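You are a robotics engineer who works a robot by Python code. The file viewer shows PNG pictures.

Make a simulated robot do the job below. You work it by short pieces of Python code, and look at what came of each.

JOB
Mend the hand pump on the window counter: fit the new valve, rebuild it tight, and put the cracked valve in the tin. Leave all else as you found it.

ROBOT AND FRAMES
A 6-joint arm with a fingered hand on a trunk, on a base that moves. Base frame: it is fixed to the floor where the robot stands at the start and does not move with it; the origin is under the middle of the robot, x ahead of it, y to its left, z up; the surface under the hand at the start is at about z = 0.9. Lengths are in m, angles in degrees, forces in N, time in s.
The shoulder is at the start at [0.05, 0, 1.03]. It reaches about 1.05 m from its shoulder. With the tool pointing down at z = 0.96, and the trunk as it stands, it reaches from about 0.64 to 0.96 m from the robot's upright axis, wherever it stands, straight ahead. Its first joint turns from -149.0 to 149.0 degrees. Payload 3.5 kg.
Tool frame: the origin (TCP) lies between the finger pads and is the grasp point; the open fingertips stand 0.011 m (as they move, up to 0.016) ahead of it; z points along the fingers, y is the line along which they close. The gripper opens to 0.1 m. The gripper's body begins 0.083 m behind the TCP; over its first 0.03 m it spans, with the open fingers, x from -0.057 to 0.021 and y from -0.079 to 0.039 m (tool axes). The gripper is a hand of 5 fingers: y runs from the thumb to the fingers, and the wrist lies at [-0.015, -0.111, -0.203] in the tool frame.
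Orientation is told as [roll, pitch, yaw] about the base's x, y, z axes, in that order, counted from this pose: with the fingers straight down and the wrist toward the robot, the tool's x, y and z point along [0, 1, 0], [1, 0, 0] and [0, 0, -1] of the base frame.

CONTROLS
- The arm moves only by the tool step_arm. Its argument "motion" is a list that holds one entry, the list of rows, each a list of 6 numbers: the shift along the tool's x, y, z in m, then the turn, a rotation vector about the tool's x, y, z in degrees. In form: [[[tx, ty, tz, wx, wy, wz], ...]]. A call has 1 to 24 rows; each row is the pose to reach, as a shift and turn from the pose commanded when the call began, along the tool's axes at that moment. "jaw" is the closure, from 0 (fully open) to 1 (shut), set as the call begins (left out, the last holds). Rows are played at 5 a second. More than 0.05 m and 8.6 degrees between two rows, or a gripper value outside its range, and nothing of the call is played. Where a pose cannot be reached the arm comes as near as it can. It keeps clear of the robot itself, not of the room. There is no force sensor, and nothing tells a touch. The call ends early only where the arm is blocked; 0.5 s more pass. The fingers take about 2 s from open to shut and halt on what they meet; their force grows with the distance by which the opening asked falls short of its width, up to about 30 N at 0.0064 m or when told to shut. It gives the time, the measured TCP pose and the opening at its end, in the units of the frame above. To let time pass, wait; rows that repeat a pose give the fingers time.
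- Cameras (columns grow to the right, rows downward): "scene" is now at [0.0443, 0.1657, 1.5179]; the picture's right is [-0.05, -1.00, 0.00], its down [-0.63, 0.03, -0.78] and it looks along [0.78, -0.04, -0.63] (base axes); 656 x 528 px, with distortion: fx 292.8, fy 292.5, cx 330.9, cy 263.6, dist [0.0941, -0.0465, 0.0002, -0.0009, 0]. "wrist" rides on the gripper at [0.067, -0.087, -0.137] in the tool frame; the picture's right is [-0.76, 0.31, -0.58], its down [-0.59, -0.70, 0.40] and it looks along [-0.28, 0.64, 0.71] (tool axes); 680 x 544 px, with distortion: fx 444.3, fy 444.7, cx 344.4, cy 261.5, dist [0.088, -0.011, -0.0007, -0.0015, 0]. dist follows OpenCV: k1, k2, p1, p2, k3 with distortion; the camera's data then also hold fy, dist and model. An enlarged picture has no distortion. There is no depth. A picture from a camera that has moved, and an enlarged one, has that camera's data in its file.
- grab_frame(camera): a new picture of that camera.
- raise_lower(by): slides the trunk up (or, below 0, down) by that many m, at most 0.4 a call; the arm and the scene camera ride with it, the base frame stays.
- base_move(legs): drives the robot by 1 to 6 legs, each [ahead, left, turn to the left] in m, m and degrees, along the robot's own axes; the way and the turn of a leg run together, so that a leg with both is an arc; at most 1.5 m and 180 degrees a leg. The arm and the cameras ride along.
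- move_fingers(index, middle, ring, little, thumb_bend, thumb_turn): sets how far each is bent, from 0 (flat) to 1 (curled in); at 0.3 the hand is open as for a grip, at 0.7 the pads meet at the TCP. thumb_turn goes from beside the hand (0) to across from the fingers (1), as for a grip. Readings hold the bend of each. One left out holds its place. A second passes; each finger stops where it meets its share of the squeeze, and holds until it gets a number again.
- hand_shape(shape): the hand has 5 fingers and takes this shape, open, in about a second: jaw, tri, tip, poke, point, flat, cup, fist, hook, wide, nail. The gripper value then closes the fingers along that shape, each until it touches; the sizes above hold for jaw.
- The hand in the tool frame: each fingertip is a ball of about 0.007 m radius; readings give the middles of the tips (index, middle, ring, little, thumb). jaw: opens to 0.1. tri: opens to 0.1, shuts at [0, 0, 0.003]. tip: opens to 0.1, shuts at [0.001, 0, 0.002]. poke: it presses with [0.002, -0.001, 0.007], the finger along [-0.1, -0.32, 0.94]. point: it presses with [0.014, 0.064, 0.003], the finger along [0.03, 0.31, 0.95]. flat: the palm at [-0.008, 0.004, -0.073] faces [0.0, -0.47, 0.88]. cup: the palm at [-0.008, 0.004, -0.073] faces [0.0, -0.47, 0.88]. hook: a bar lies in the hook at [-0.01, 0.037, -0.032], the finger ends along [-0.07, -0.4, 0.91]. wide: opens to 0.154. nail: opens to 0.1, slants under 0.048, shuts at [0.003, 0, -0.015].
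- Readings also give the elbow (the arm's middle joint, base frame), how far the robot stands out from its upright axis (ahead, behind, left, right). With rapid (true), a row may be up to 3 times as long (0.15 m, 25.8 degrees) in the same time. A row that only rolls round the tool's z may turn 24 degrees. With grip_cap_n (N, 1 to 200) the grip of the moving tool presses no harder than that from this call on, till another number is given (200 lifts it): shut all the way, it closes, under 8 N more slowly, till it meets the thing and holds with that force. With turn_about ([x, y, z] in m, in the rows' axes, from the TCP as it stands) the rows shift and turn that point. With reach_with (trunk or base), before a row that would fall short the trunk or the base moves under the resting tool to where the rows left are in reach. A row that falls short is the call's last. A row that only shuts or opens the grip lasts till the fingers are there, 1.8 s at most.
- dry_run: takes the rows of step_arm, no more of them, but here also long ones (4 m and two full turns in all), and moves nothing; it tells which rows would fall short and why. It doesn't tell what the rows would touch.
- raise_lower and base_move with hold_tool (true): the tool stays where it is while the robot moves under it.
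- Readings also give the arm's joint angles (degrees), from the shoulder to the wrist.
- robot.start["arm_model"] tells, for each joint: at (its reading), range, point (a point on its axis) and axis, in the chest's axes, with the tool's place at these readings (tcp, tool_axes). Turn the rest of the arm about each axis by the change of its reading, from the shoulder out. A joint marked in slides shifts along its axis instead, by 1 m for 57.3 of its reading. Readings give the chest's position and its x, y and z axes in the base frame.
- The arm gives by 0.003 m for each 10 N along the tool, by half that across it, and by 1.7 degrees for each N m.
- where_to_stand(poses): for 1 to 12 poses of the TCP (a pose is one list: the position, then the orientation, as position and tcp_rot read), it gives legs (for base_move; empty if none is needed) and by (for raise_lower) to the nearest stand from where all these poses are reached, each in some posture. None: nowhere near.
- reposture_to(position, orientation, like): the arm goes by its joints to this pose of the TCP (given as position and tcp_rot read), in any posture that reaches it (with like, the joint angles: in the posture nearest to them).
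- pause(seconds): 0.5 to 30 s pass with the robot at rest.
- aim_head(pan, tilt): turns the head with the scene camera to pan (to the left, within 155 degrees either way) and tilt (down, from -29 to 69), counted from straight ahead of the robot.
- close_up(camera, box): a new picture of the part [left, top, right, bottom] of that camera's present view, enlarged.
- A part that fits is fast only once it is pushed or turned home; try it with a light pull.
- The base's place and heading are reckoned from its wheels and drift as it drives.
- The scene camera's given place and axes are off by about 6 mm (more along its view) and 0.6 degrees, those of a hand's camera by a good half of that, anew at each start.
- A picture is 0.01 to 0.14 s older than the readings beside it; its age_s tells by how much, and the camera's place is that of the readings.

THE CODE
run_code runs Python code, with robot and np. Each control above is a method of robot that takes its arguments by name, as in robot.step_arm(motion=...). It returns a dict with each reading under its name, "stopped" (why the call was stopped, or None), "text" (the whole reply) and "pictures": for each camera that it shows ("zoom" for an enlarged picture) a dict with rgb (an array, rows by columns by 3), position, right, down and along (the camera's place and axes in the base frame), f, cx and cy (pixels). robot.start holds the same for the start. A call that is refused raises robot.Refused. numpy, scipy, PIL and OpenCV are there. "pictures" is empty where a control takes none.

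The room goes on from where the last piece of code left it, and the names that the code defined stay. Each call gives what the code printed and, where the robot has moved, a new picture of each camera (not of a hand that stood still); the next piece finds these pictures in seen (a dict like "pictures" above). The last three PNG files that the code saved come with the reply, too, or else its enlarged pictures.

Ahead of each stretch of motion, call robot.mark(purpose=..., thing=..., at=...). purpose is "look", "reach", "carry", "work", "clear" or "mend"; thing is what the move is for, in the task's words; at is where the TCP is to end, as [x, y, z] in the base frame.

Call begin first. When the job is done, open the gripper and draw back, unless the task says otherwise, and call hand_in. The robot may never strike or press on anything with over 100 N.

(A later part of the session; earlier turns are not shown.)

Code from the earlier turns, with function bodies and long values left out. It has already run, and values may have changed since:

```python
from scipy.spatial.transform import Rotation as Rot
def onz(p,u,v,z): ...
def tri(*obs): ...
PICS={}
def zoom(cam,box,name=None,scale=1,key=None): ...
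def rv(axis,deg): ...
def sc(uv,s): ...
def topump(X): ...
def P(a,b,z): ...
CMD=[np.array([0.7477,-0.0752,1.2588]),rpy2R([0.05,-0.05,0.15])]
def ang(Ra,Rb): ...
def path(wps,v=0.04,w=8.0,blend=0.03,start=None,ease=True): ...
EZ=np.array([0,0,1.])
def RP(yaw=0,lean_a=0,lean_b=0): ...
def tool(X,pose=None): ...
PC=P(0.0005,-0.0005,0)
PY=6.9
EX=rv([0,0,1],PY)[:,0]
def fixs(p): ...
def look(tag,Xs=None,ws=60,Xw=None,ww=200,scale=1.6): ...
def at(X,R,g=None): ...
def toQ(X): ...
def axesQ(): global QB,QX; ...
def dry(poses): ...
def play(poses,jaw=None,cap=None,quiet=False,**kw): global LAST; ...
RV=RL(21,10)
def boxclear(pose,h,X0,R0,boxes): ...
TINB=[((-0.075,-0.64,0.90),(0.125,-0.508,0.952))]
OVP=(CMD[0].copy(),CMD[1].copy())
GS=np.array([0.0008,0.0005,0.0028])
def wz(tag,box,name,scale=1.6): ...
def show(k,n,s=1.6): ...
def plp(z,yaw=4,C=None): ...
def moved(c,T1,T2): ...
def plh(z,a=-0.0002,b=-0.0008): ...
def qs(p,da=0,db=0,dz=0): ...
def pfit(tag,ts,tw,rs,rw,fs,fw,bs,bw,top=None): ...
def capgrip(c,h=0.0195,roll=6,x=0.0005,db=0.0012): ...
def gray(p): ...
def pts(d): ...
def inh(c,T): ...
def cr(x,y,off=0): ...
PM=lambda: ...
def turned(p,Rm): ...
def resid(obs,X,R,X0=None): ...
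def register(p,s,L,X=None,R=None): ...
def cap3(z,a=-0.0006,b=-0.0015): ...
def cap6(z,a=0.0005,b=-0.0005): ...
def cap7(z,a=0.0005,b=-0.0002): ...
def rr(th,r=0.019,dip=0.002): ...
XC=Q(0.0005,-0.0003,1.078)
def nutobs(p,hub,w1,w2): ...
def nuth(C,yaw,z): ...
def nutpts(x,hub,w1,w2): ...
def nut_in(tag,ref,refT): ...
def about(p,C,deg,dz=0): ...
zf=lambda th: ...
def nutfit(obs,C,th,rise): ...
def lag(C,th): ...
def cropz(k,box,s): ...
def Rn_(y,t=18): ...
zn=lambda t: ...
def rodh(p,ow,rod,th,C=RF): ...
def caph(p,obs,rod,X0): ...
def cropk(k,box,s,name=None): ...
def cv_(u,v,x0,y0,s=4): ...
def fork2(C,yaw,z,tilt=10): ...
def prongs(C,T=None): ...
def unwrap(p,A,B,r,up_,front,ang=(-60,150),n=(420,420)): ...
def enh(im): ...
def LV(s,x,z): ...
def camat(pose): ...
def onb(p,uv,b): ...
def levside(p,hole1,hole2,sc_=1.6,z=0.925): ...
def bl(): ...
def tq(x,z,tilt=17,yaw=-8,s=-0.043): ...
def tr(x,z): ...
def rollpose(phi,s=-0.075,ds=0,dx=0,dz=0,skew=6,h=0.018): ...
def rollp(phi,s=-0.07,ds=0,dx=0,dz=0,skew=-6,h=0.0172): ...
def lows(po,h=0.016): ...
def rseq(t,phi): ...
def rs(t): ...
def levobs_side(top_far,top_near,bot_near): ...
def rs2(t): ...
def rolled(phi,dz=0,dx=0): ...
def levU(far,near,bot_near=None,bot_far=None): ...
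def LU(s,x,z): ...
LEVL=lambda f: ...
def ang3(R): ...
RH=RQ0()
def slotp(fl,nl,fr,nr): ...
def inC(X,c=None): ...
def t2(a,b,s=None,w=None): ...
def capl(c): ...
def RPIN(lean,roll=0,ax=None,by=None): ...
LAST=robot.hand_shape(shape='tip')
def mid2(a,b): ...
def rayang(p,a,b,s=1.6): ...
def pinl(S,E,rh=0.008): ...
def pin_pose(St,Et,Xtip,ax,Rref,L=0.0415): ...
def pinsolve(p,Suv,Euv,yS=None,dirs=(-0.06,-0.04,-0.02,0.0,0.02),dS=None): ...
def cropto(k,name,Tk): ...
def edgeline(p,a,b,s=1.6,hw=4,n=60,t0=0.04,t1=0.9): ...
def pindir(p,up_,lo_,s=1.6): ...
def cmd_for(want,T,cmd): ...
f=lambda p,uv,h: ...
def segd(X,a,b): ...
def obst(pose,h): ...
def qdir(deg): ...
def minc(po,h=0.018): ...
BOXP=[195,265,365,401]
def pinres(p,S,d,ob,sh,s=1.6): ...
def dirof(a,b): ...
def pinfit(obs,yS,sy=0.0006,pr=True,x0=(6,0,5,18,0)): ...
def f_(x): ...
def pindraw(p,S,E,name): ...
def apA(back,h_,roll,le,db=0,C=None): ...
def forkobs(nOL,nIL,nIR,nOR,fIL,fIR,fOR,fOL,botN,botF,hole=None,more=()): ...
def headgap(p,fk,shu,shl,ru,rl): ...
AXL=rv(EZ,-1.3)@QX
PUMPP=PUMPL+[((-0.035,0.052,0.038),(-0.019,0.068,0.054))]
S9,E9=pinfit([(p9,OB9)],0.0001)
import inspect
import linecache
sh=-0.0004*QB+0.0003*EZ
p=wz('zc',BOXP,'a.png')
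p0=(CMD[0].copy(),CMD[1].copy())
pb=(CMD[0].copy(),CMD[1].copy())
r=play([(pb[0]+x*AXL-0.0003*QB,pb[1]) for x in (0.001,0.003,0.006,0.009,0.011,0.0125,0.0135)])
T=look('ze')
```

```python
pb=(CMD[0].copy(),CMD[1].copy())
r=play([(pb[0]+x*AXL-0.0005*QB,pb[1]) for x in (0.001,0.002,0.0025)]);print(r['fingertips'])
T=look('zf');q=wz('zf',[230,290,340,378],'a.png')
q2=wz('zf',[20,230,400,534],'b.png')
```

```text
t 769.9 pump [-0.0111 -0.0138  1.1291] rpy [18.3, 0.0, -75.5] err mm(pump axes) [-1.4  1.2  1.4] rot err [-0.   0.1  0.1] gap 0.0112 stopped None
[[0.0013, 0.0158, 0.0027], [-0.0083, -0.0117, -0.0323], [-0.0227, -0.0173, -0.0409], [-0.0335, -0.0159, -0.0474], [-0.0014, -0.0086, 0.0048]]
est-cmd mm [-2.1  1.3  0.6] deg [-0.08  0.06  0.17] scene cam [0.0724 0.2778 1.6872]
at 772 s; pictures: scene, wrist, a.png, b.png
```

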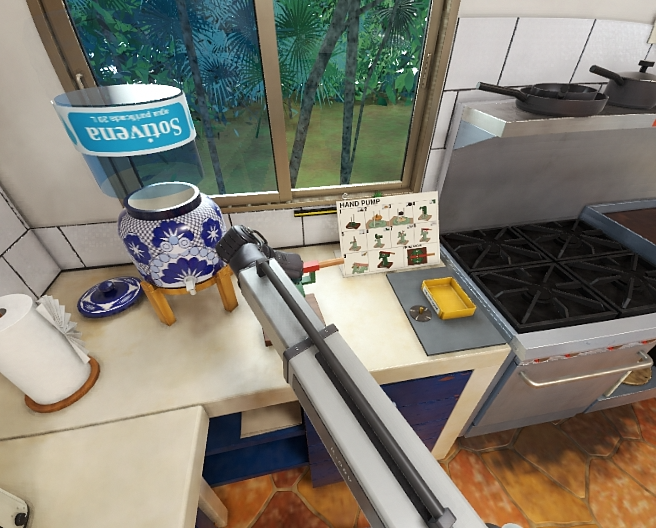

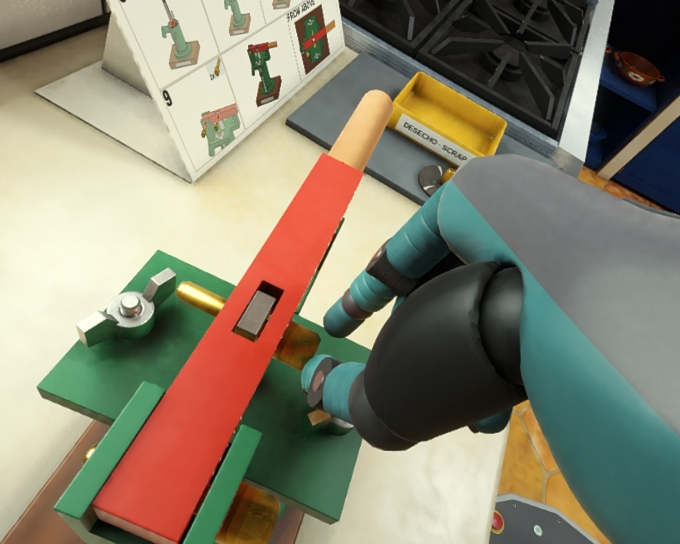

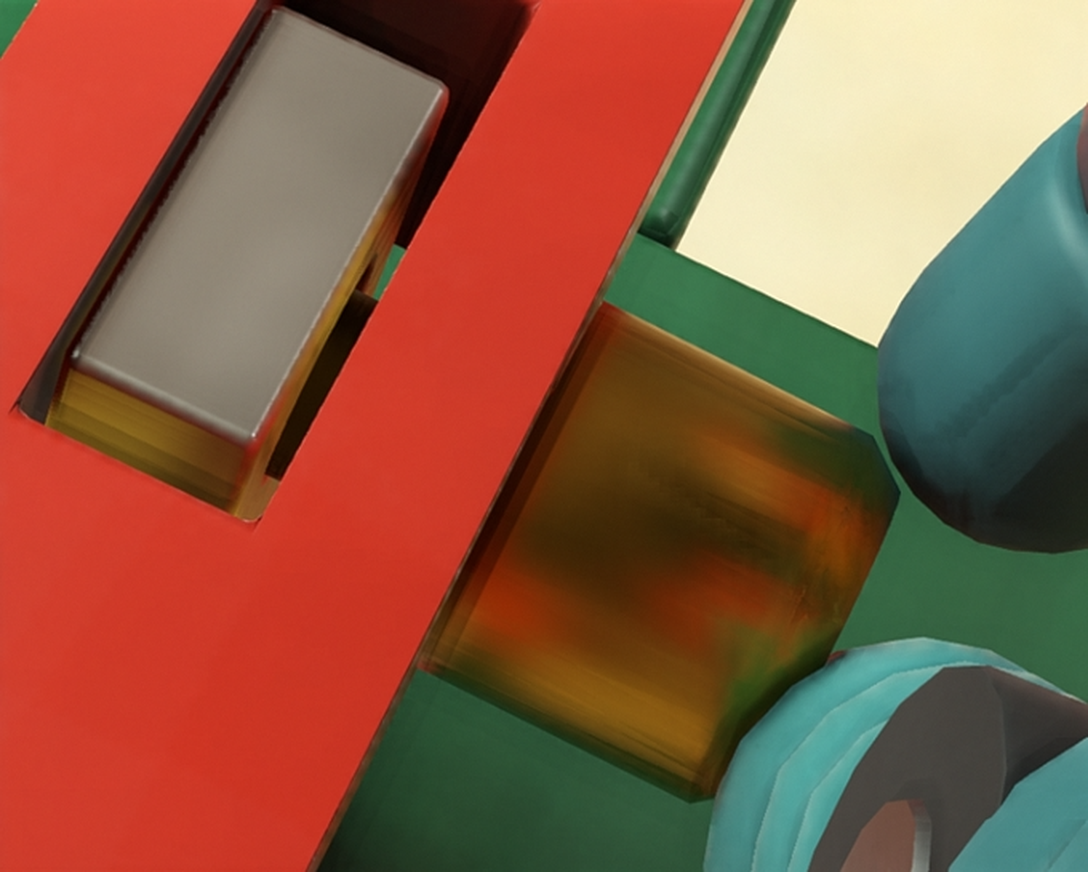

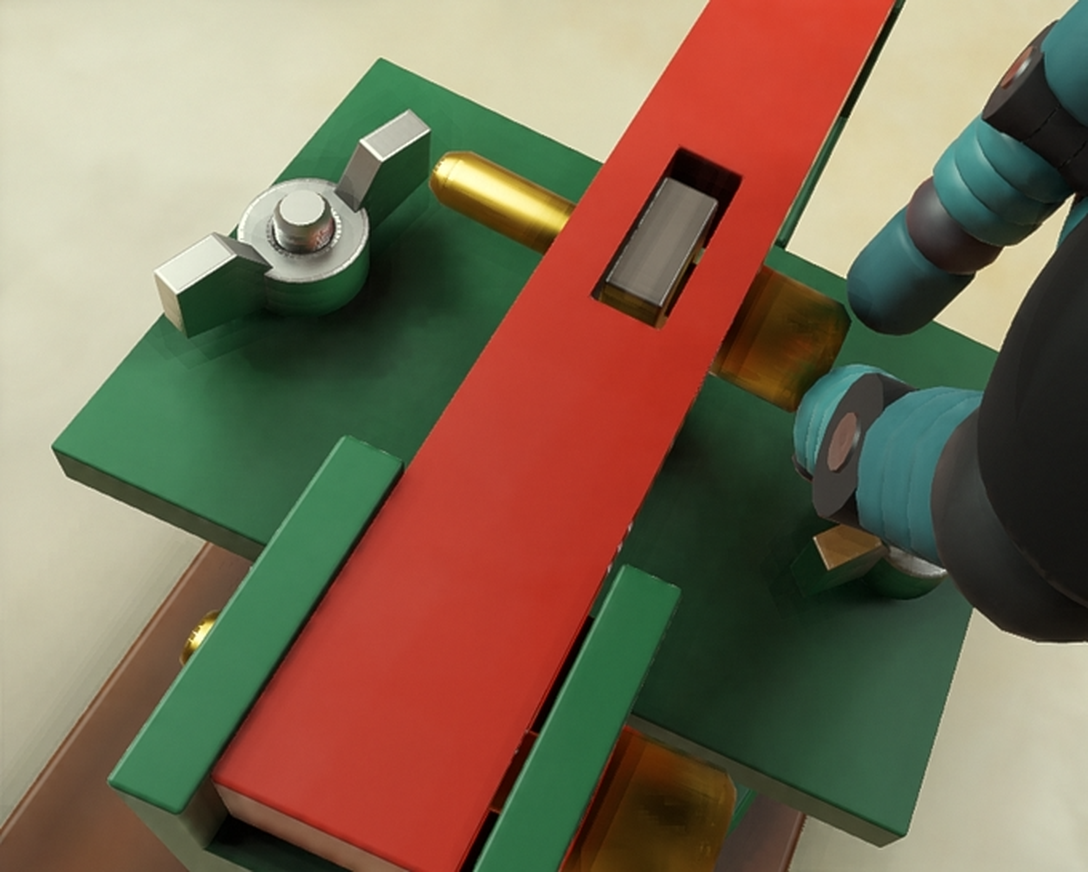

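```python
print(RV,GS,OVP,topump(OVP[0]))
ks=[k for k in linecache.cache if k.startswith('code') and 'OVP' in ''.join(linecache.cache[k][2])]
print(ks)
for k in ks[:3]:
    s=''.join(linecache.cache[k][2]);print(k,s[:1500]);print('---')
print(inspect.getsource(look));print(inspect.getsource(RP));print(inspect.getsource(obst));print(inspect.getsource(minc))
s1=zoom('scene',[385,255,505,351],'a.png')
```

```text
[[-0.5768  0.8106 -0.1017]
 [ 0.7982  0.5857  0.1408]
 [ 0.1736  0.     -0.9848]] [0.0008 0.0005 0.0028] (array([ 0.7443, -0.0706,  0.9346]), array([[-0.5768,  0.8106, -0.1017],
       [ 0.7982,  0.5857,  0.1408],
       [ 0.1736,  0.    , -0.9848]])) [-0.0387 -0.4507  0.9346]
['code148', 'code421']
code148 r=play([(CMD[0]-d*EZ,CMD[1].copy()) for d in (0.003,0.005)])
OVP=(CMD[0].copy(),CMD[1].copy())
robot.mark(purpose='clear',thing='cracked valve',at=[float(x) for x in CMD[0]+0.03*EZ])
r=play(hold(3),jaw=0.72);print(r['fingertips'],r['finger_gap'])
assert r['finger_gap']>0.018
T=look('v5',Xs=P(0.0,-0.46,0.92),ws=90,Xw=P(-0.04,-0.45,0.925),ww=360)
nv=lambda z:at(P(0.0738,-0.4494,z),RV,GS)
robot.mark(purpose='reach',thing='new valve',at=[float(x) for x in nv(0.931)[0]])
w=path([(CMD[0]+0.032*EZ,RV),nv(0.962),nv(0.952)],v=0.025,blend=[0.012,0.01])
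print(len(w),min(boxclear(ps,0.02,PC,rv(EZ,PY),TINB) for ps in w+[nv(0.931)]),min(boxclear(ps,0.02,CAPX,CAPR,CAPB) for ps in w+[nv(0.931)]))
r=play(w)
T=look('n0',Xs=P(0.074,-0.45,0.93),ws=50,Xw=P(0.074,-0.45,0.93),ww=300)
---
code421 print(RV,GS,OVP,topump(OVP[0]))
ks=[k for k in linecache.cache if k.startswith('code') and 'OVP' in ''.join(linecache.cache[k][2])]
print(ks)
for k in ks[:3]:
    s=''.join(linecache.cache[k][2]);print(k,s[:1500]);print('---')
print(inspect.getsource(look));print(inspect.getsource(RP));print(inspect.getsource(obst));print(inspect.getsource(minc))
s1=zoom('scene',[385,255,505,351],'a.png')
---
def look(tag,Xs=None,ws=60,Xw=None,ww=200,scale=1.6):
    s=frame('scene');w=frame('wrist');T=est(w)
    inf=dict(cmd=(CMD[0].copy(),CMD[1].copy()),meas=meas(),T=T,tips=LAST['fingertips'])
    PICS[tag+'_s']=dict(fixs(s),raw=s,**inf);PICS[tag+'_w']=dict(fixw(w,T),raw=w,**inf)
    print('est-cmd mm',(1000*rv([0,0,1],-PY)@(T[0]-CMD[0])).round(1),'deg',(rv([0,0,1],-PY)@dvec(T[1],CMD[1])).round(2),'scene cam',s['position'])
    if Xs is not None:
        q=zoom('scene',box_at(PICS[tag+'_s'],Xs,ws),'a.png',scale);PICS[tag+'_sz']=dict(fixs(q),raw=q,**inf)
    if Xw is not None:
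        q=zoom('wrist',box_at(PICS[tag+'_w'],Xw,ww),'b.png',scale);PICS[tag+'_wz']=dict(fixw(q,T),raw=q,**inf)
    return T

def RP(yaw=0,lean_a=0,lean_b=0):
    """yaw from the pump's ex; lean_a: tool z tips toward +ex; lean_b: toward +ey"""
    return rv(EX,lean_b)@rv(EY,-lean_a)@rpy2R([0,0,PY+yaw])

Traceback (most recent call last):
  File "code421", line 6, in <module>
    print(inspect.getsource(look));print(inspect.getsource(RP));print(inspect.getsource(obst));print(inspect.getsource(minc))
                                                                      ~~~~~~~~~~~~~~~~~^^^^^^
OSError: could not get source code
at 772 s; pictures: none, as the robot has not moved
```

```python
print(type(obst),TINB,PC)
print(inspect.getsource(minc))
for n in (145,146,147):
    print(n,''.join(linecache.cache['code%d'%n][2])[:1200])
s1=zoom('scene',[385,255,505,351],'a.png');s1=fixs(s1)
q=wz('zf',[370,60,540,196],'b.png')
```

```text
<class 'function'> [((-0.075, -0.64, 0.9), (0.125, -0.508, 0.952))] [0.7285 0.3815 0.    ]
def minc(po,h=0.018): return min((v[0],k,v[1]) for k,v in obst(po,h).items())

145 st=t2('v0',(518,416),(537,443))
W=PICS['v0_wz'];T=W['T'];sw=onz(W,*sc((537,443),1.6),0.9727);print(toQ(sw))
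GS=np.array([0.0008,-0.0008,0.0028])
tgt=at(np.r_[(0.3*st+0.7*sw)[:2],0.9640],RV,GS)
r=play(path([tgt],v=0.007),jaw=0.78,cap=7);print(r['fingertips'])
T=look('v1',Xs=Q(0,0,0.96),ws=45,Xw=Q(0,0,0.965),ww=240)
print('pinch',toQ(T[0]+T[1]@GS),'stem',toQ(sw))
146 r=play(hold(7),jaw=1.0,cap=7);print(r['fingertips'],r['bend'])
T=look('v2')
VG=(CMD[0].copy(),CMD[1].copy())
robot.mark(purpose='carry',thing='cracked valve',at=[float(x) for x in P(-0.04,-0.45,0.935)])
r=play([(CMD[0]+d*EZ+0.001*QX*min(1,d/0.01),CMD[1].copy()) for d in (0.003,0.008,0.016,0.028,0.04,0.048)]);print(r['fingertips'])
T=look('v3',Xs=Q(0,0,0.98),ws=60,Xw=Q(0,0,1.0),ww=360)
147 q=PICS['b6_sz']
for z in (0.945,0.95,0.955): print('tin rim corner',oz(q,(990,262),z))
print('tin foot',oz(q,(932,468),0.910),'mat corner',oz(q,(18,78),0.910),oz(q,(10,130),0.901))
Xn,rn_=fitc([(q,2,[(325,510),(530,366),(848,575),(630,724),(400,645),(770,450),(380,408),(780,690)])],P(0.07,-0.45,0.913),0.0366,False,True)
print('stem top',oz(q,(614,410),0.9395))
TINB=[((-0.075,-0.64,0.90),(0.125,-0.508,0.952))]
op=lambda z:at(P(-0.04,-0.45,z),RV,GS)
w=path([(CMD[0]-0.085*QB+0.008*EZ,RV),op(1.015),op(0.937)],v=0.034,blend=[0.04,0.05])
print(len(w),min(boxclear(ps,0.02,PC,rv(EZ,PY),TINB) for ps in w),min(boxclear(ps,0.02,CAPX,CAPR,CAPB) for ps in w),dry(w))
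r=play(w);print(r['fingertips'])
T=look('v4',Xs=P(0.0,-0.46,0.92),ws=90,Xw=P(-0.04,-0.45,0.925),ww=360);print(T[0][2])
at 775 s; pictures: a.png, b.png
```

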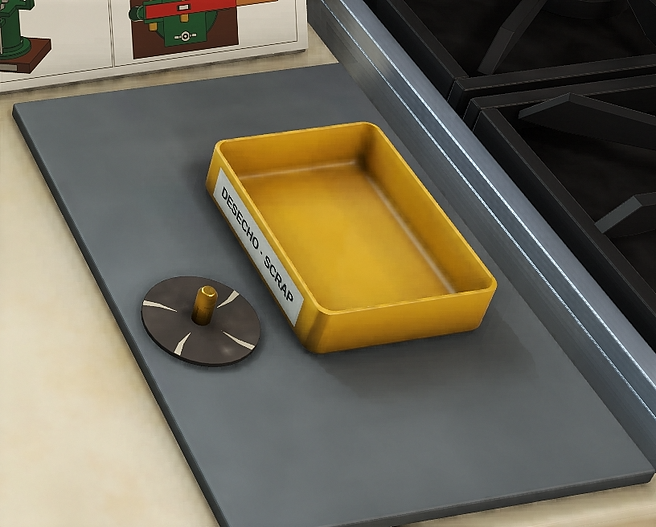

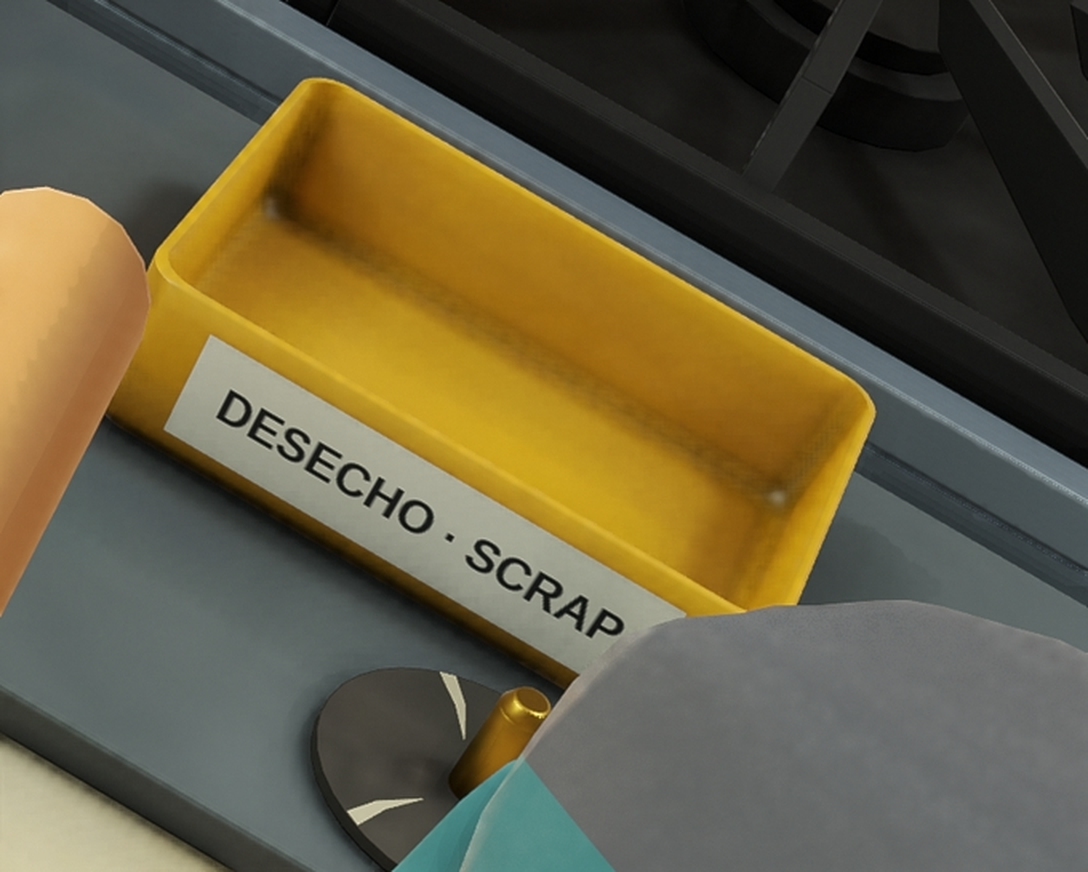

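```python
q=PICS['zf_wzb']
st=tri([(s1,(208,290)),(q,sc((526,704),1.6))]) if False else None
print('stem scene',topump(onz(s1,208,290,0.942)),'wrist',topump(onz(q,*sc((526,704),1.6),0.942)))
rim=[topump(onz(s1,u,v,0.95)) for u,v in ((213,139),(374,121),(500,286),(320,315))];print(np.round(rim,4),np.mean(rim,0))
rimw=[topump(onz(q,*sc(uv,1.6),0.95)) for uv in ((150,262),(314,68),(884,398))];print(np.round(rimw,4),(rimw[0]+rimw[2])/2)
print('foot',topump(onz(s1,312,355,0.911)),topump(onz(s1,482,328,0.911)))
```

```text
stem scene [-0.0356 -0.4491  0.942 ] wrist [-0.038  -0.4444  0.942 ]
[[ 0.0871 -0.5054  0.95  ]
 [ 0.0844 -0.6221  0.95  ]
 [-0.0717 -0.6226  0.95  ]
 [-0.0736 -0.5026  0.95  ]] [ 0.0065 -0.5632  0.95  ]
[[ 0.0797 -0.5038  0.95  ]
 [ 0.0802 -0.6191  0.95  ]
 [-0.0792 -0.6207  0.95  ]] [ 0.0002 -0.5623  0.95  ]
foot [-0.0725 -0.5077  0.911 ] [-0.0714 -0.6233  0.911 ]
at 775 s; pictures: none, as the robot has not moved
```

```python
PUMPF=PUMPP+[((-0.029,-0.009,0.037),(0.033,0.009,0.055))]
VS=P(-0.037,-0.449,0.942);TC=P(0.003,-0.563,0.913)
ov=lambda z:at(np.r_[VS[:2],z],RV,GS)
back=(CMD[0]-0.05*AXL+0.003*EZ,CMD[1].copy())
Rm=CMD[1]@Rot.from_rotvec(0.5*Rot.from_matrix(CMD[1].T@RV).as_rotvec()).as_matrix()
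rowsV=path([back,(P(-0.115,-0.25,1.10),Rm),ov(1.02),ov(0.962)],v=0.04,w=8,blend=[0.025,0.08,0.04])
print(len(rowsV),[boxclear(p_,0.021,XC,RH,PUMPF) for p_ in rowsV])
print(min(boxclear(ps,0.021,PC,rv(EZ,PY),TINB) for ps in rowsV+[ov(0.933)]),min(minc(p_,0.021) for p_ in rowsV))
print(dry(rowsV[:24]))
tin=lambda z:at(np.r_[TC[:2],z],RV,GS)
print(dry([ov(0.933),ov(0.99),tin(0.99),tin(0.937),tin(1.08)]))
```

```text
18 [(0.0182, 'th'), (0.0213, 'th'), (0.0286, 'th'), (0.051, 'th'), (0.0818, 'th'), (0.1042, 'idx'), (0.1119, 'idx'), (0.121, 'idx'), (0.1317, 'idx'), (0.1431, 'idx'), (0.1553, 'idx'), (0.1695, 'idx'), (0.1863, 'idx'), (0.205, 'idx'), (0.225, 'idx'), (0.2445, 'palm+'), (0.25, 'palm+'), (0.2532, 'palm+')]
(0.0209, 'lit') (-0.0, 'barrel', 'th')
would fall short: row 6, 7, 8, 9, 10, 11, 12, 13, 14 (row 6: joint 3 at its end (1 is at the shoulder); short by 0.023 m and 5.0 degrees; another posture of the arm reaches the last pose; with reach_with the robot looks for a place from which the rows are in reach)
every row is in reach
at 778 s; pictures: scene, wrist
```

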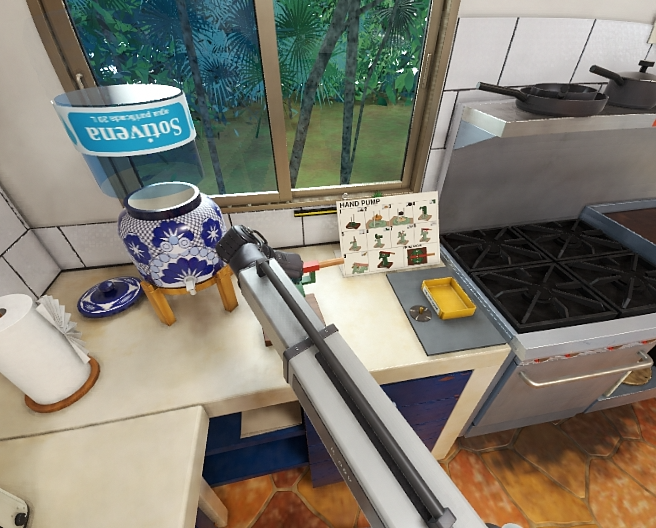

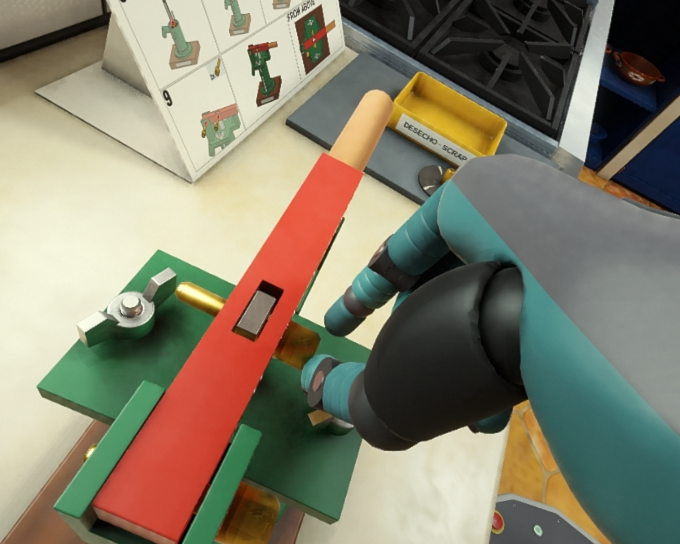

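```python
SHO=np.array([0.079,0.109,1.20])
def wd(ps): return round(float(np.linalg.norm(tool(np.array([-0.015,-0.111,-0.203]),ps)-SHO)),3)
print([wd(p_) for p_ in rowsV])
def Ry(yaw,lean): # P-yaw, tool z leaning toward tool +x
    R=RP(yaw);return R@Rot.from_rotvec([0,np.radians(lean),0]).as_matrix()
print(ang(Ry(-90+ (-75.5+90-PY),18.3),CMD[1]),ang(Ry(35.9-PY,10),RV),PY)
for RVn in (RV,Ry(-10,10),Ry(-30,10),Ry(-45,8)):
  for mid in (P(-0.075,-0.22,1.115),P(-0.06,-0.22,1.15)):
    ovn=lambda z:at(np.r_[VS[:2],z],RVn,GS)
    Rm=CMD[1]@Rot.from_rotvec(0.4*Rot.from_matrix(CMD[1].T@RVn).as_rotvec()).as_matrix()
    back=(CMD[0]-0.03*AXL+0.004*EZ,CMD[1].copy())
    rw=path([back,(mid,Rm),ovn(1.03),ovn(0.962)],v=0.04,w=8,blend=[0.02,0.08,0.04])
    print(len(rw),min(wd(p_) for p_ in rw),min(boxclear(p_,0.021,XC,RH,PUMPF) for p_ in rw[2:]),dry(rw)[:60])
```

```text
[0.63, 0.586, 0.55, 0.518, 0.49, 0.468, 0.453, 0.448, 0.454, 0.47, 0.494, 0.525, 0.559, 0.596, 0.635, 0.668, 0.67, 0.671]
0.14276103524417205 0.05000000000000484 6.9
18 0.484 (0.0273, 'th') every row is in reach
18 0.503 (0.0353, 'th') every row is in reach
15 0.493 (0.0321, 'th') every row is in reach
16 0.51 (0.0367, 'th') every row is in reach
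15 0.502 (0.0316, 'th') every row is in reach
16 0.518 (0.0365, 'th') every row is in reach
15 0.514 (0.0313, 'th') every row is in reach
15 0.53 (0.0413, 'th') every row is in reach
at 782 s; pictures: scene, wrist
```

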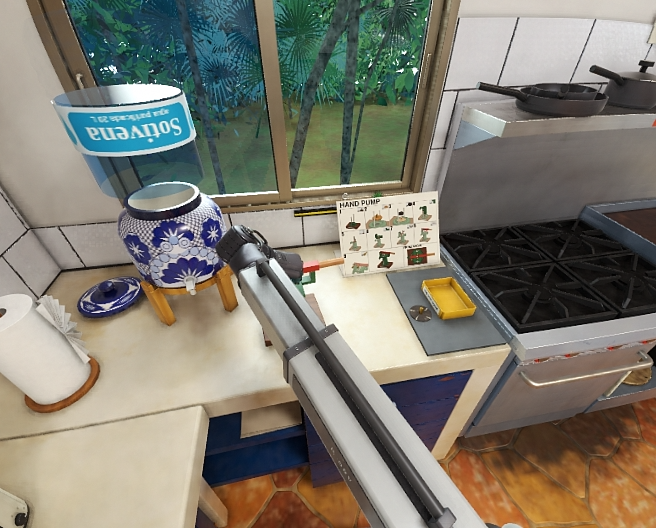

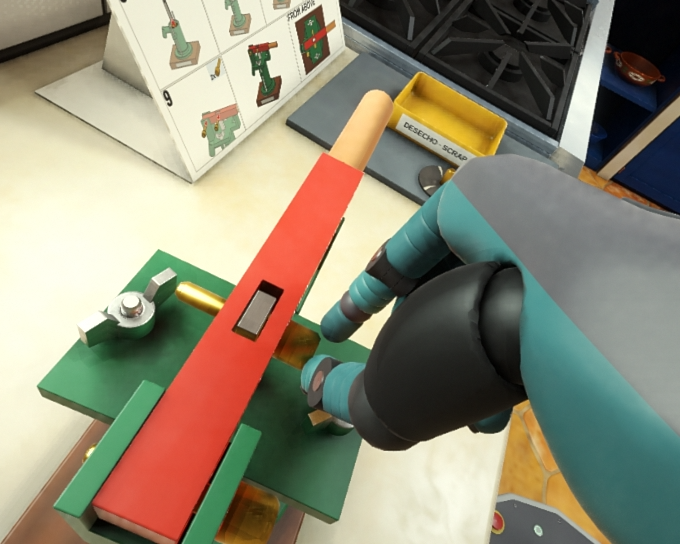

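```python
back=(CMD[0]-0.03*AXL+0.004*EZ,CMD[1].copy())
robot.mark(purpose='clear',thing='link pin',at=back[0].tolist())
play(path([back],v=0.013),jaw=0.72)
T=look('zg');q=wz('zg',[10,215,330,471],'c.png')
Rm=CMD[1]@Rot.from_rotvec(0.4*Rot.from_matrix(CMD[1].T@RV).as_rotvec()).as_matrix()
rw=path([(P(-0.06,-0.22,1.15),Rm),ov(1.03),ov(0.957)],v=0.04,w=8,blend=[0.08,0.04])
print(len(rw),min(wd(p_) for p_ in rw),min(boxclear(p_,0.021,XC,RH,PUMPF) for p_ in rw))
robot.mark(purpose='reach',thing='cracked valve',at=ov(0.933)[0].tolist())
r=play(rw);print(r['fingertips'])
T=look('zh',Xs=VS-0.01*EZ,ws=60,Xw=VS-0.01*EZ,ww=260)
```

```text
t 784.2 pump [-0.0397 -0.0182  1.132 ] rpy [18.4, 0.0, -75.5] err mm(pump axes) [-0.3  0.2  0.3] rot err [0.  0.  0.1] gap 0.0314 stopped None
est-cmd mm [-0.8  1.   0.5] deg [-0.05 -0.02  0.15] scene cam [0.0729 0.2779 1.6872]
17 0.503 (0.023, 'th')
t 788.6 pump [-0.0357 -0.4491  0.9584] rpy [10.1, 0.3, 35.8] err mm(pump axes) [ 1.1  1.2 -1.2] rot err [-0.1  0.3 -0.1] gap 0.0314 stopped None
[[-0.0003, 0.0205, 0.004], [-0.0083, -0.0117, -0.0323], [-0.0227, -0.0173, -0.0409], [-0.0335, -0.0159, -0.0474], [0.0003, -0.0226, 0.002]]
est-cmd mm [ 0.7  0.3 -1.6] deg [-0.07  0.31 -0.02] scene cam [0.0733 0.2759 1.6873]
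at 789 s; pictures: scene, wrist, c.png, a.png, b.png
```

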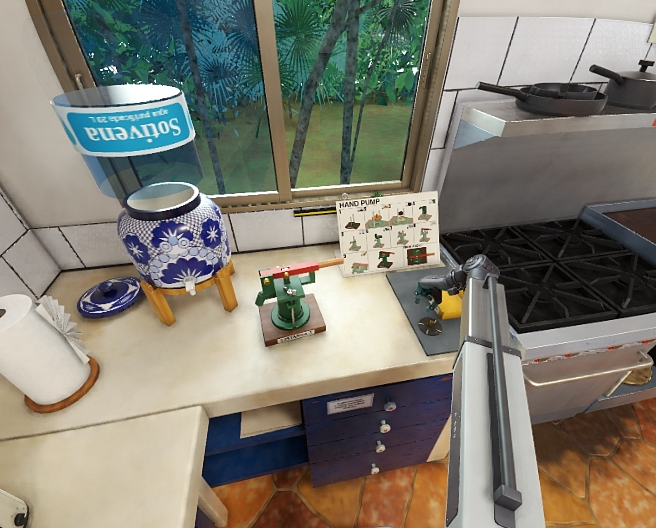

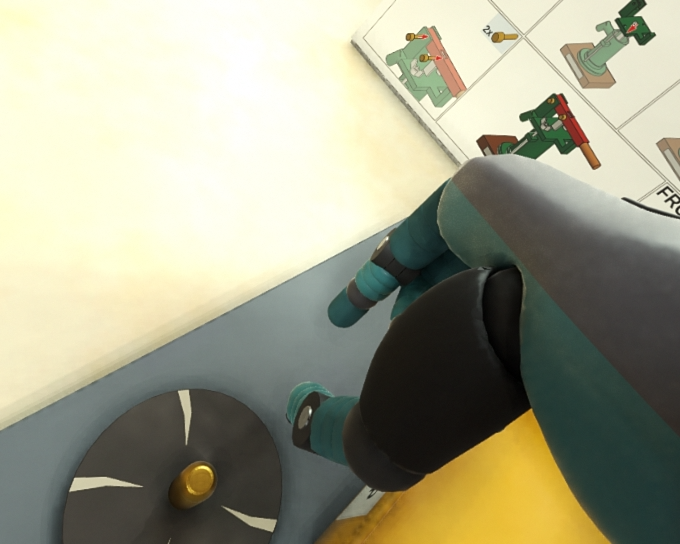

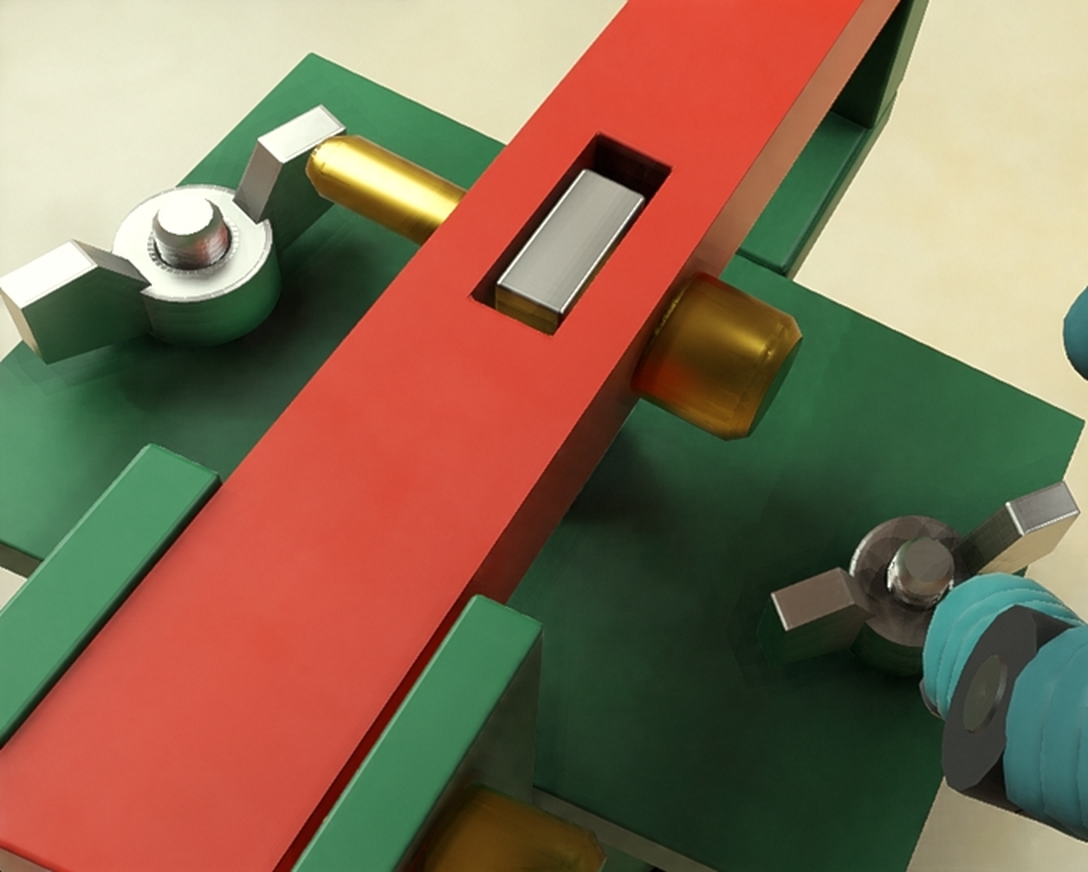

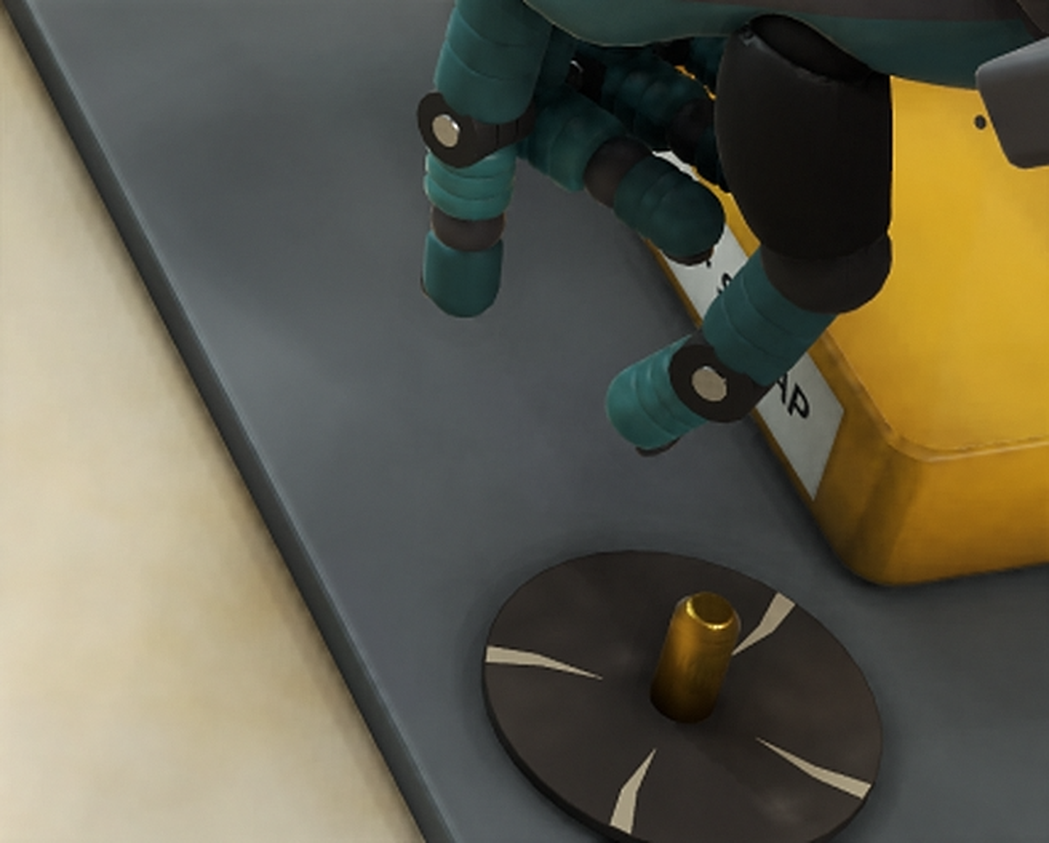

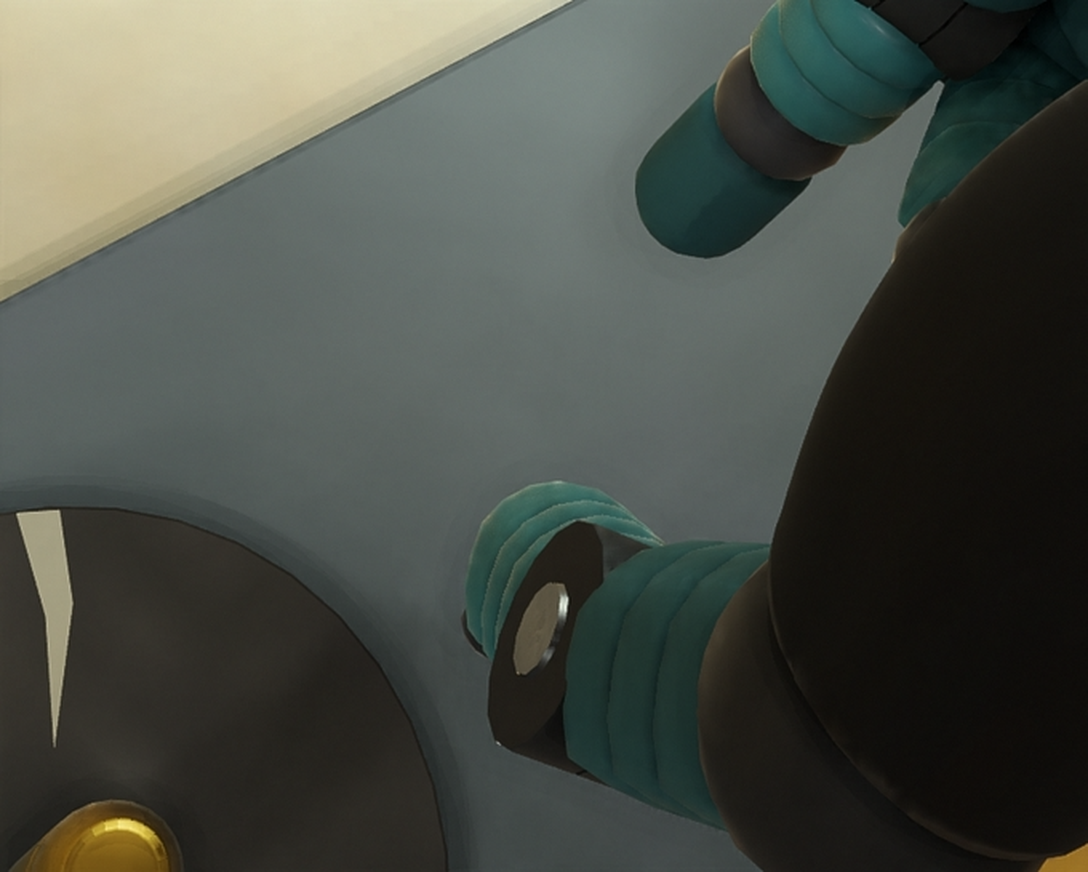

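```python
wf=PICS['zh_w'];sz=PICS['zh_sz']
q=wz('zh',[120,400,300,544],'c.png')
print(tri((sz,*sc((709,610),1.6)),(wf,199,479)))
X,_=tri((sz,*sc((709,610),1.6)),(wf,199,479));print(topump(X),topump(onz(wf,199,479,0.942)),topump(onz(sz,*sc((709,610),1.6),0.942)))
print('tin corner',topump(onz(sz,*sc((905,468),1.6),0.95)),'foot',topump(onz(sz,*sc((880,587),1.6),0.911)))
s2=fixs(zoom('scene',[385,255,505,351],'a.png'))
print(LAST['text'])
print([np.round(topump(p_[0]),3).tolist() for p_ in rw])
```

```text
(array([ 0.6905, -0.0834,  0.9403]), [0.0002, 0.0002])
[-0.0936 -0.4569  0.9403] [-0.0941 -0.457   0.942 ] [-0.0947 -0.4558  0.942 ]
tin corner [-0.0751 -0.5028  0.95  ] foot [-0.072 -0.509  0.911]
clock: 788.6
position: [0.747, -0.0687, 0.9584]
tcp_rot: [10.1, 0.3, 35.8]
finger_gap: 0.0314
shape: tip
bend: [0.58, 0.91, 0.94, 0.96, 0.58, 1.0]
fingertips: [[-0.0003, 0.0205, 0.004], [-0.0083, -0.0117, -0.0323], [-0.0227, -0.0173, -0.0409], [-0.0335, -0.0159, -0.0474], [0.0003, -0.0226, 0.002]]
joint angles: [25.2, 86.2, 0.0, 11.1, 37.3, -77.3, -63.0]
elbow: [0.5951, -0.1312, 1.1613]
joints allow a turn about the tool's z of: [170.0, -10.0]
trunk travel left (down, up): [-0.695, 0.015]
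robot x, y, heading: [0.0292, 0.1085, -0.1]
stands out: [0.78, 0.336, 0.31, 0.348]
chest position: [0.0271, 0.1108, 1.1988]
chest axes: [[1.0, 0.001, 0.0005], [-0.001, 1.0, -0.0001], [-0.0005, 0.0001, 1.0]]
head pan, tilt: [-2.9, 38.8]
[[-0.041, -0.038, 1.133], [-0.045, -0.074, 1.137], [-0.049, -0.109, 1.14], [-0.052, -0.145, 1.143], [-0.055, -0.179, 1.144], [-0.056, -0.212, 1.14], [-0.056, -0.242, 1.133], [-0.055, -0.271, 1.123], [-0.052, -0.299, 1.11], [-0.049, -0.326, 1.096], [-0.047, -0.353, 1.082], [-0.044, -0.38, 1.068], [-0.041, -0.407, 1.054], [-0.038, -0.435, 1.036], [-0.037, -0.45, 1.001], [-0.037, -0.45, 0.973], [-0.037, -0.45, 0.96]]
at 789 s; pictures: c.png, a.png
```

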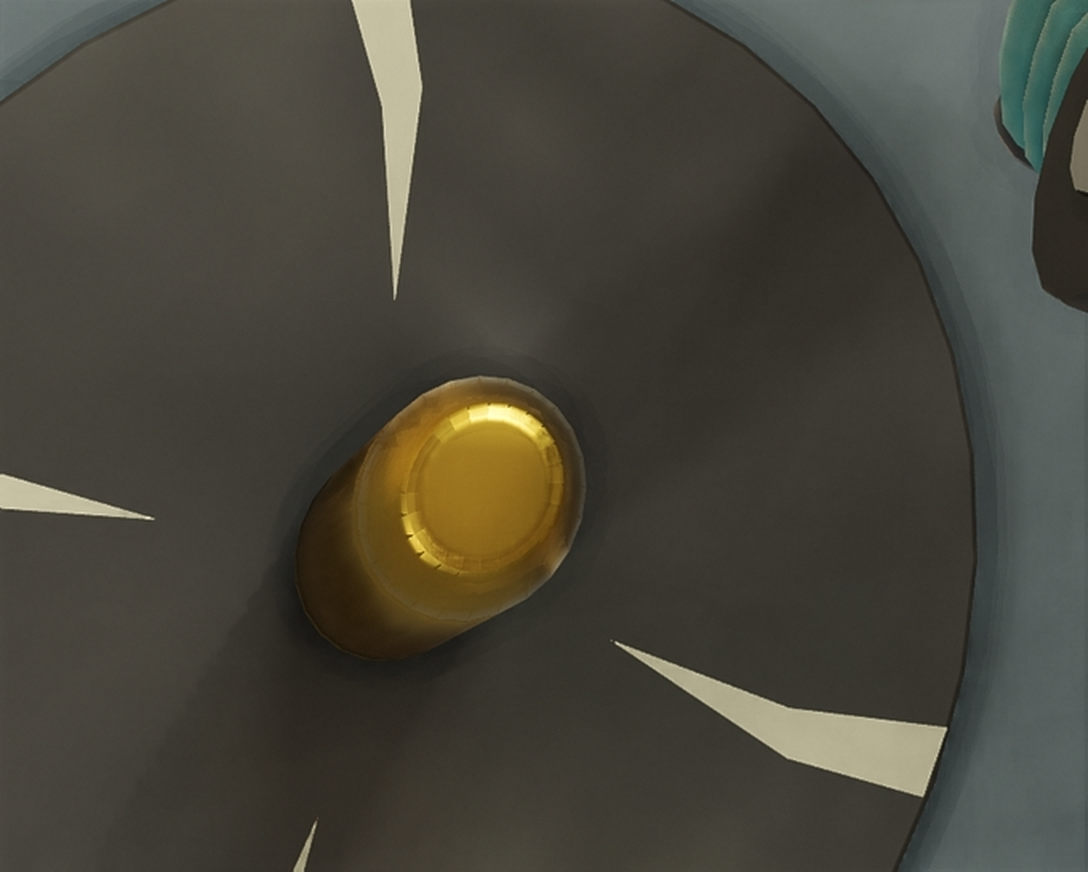

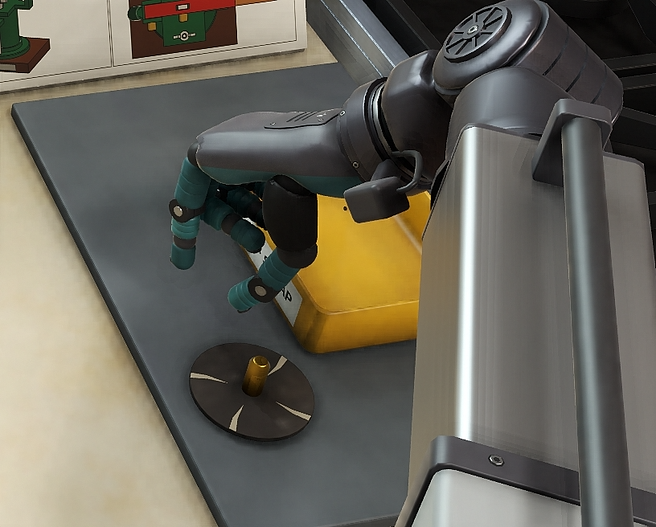

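```python
VS=P(-0.094,-0.457,0.9415)
ov=lambda z:at(np.r_[VS[:2],z],RV,GS)
robot.mark(purpose='mend',thing='cracked valve',at=ov(0.933)[0].tolist())
rw=path([(CMD[0]+0.010*EZ-0.012*EX,RV),ov(0.968),ov(0.9335)],v=0.012,blend=[0.008,0.012])
print(len(rw),min(boxclear(ps,0.021,PC,rv(EZ,PY),TINB) for ps in rw))
r=play(rw);print(r['fingertips'])
T=look('zi',Xs=VS-0.005*EZ,ws=50,Xw=VS-0.005*EZ,ww=240)
```

```text
9 (0.0166, 'lit')
t 791.6 pump [-0.095  -0.4579  0.9366] rpy [10.0, 0.2, 35.8] err mm(pump axes) [-1.2  0.5  0.5] rot err [-0.1  0.2 -0. ] gap 0.0314 stopped None
[[-0.0003, 0.0205, 0.004], [-0.0083, -0.0117, -0.0323], [-0.0227, -0.0173, -0.0409], [-0.0335, -0.0159, -0.0474], [0.0003, -0.0226, 0.002]]
est-cmd mm [-0.7 -0.1 -0.4] deg [-0.09  0.13 -0.01] scene cam [0.073  0.2758 1.6874]
at 792 s; pictures: scene, wrist, a.png, b.png
```

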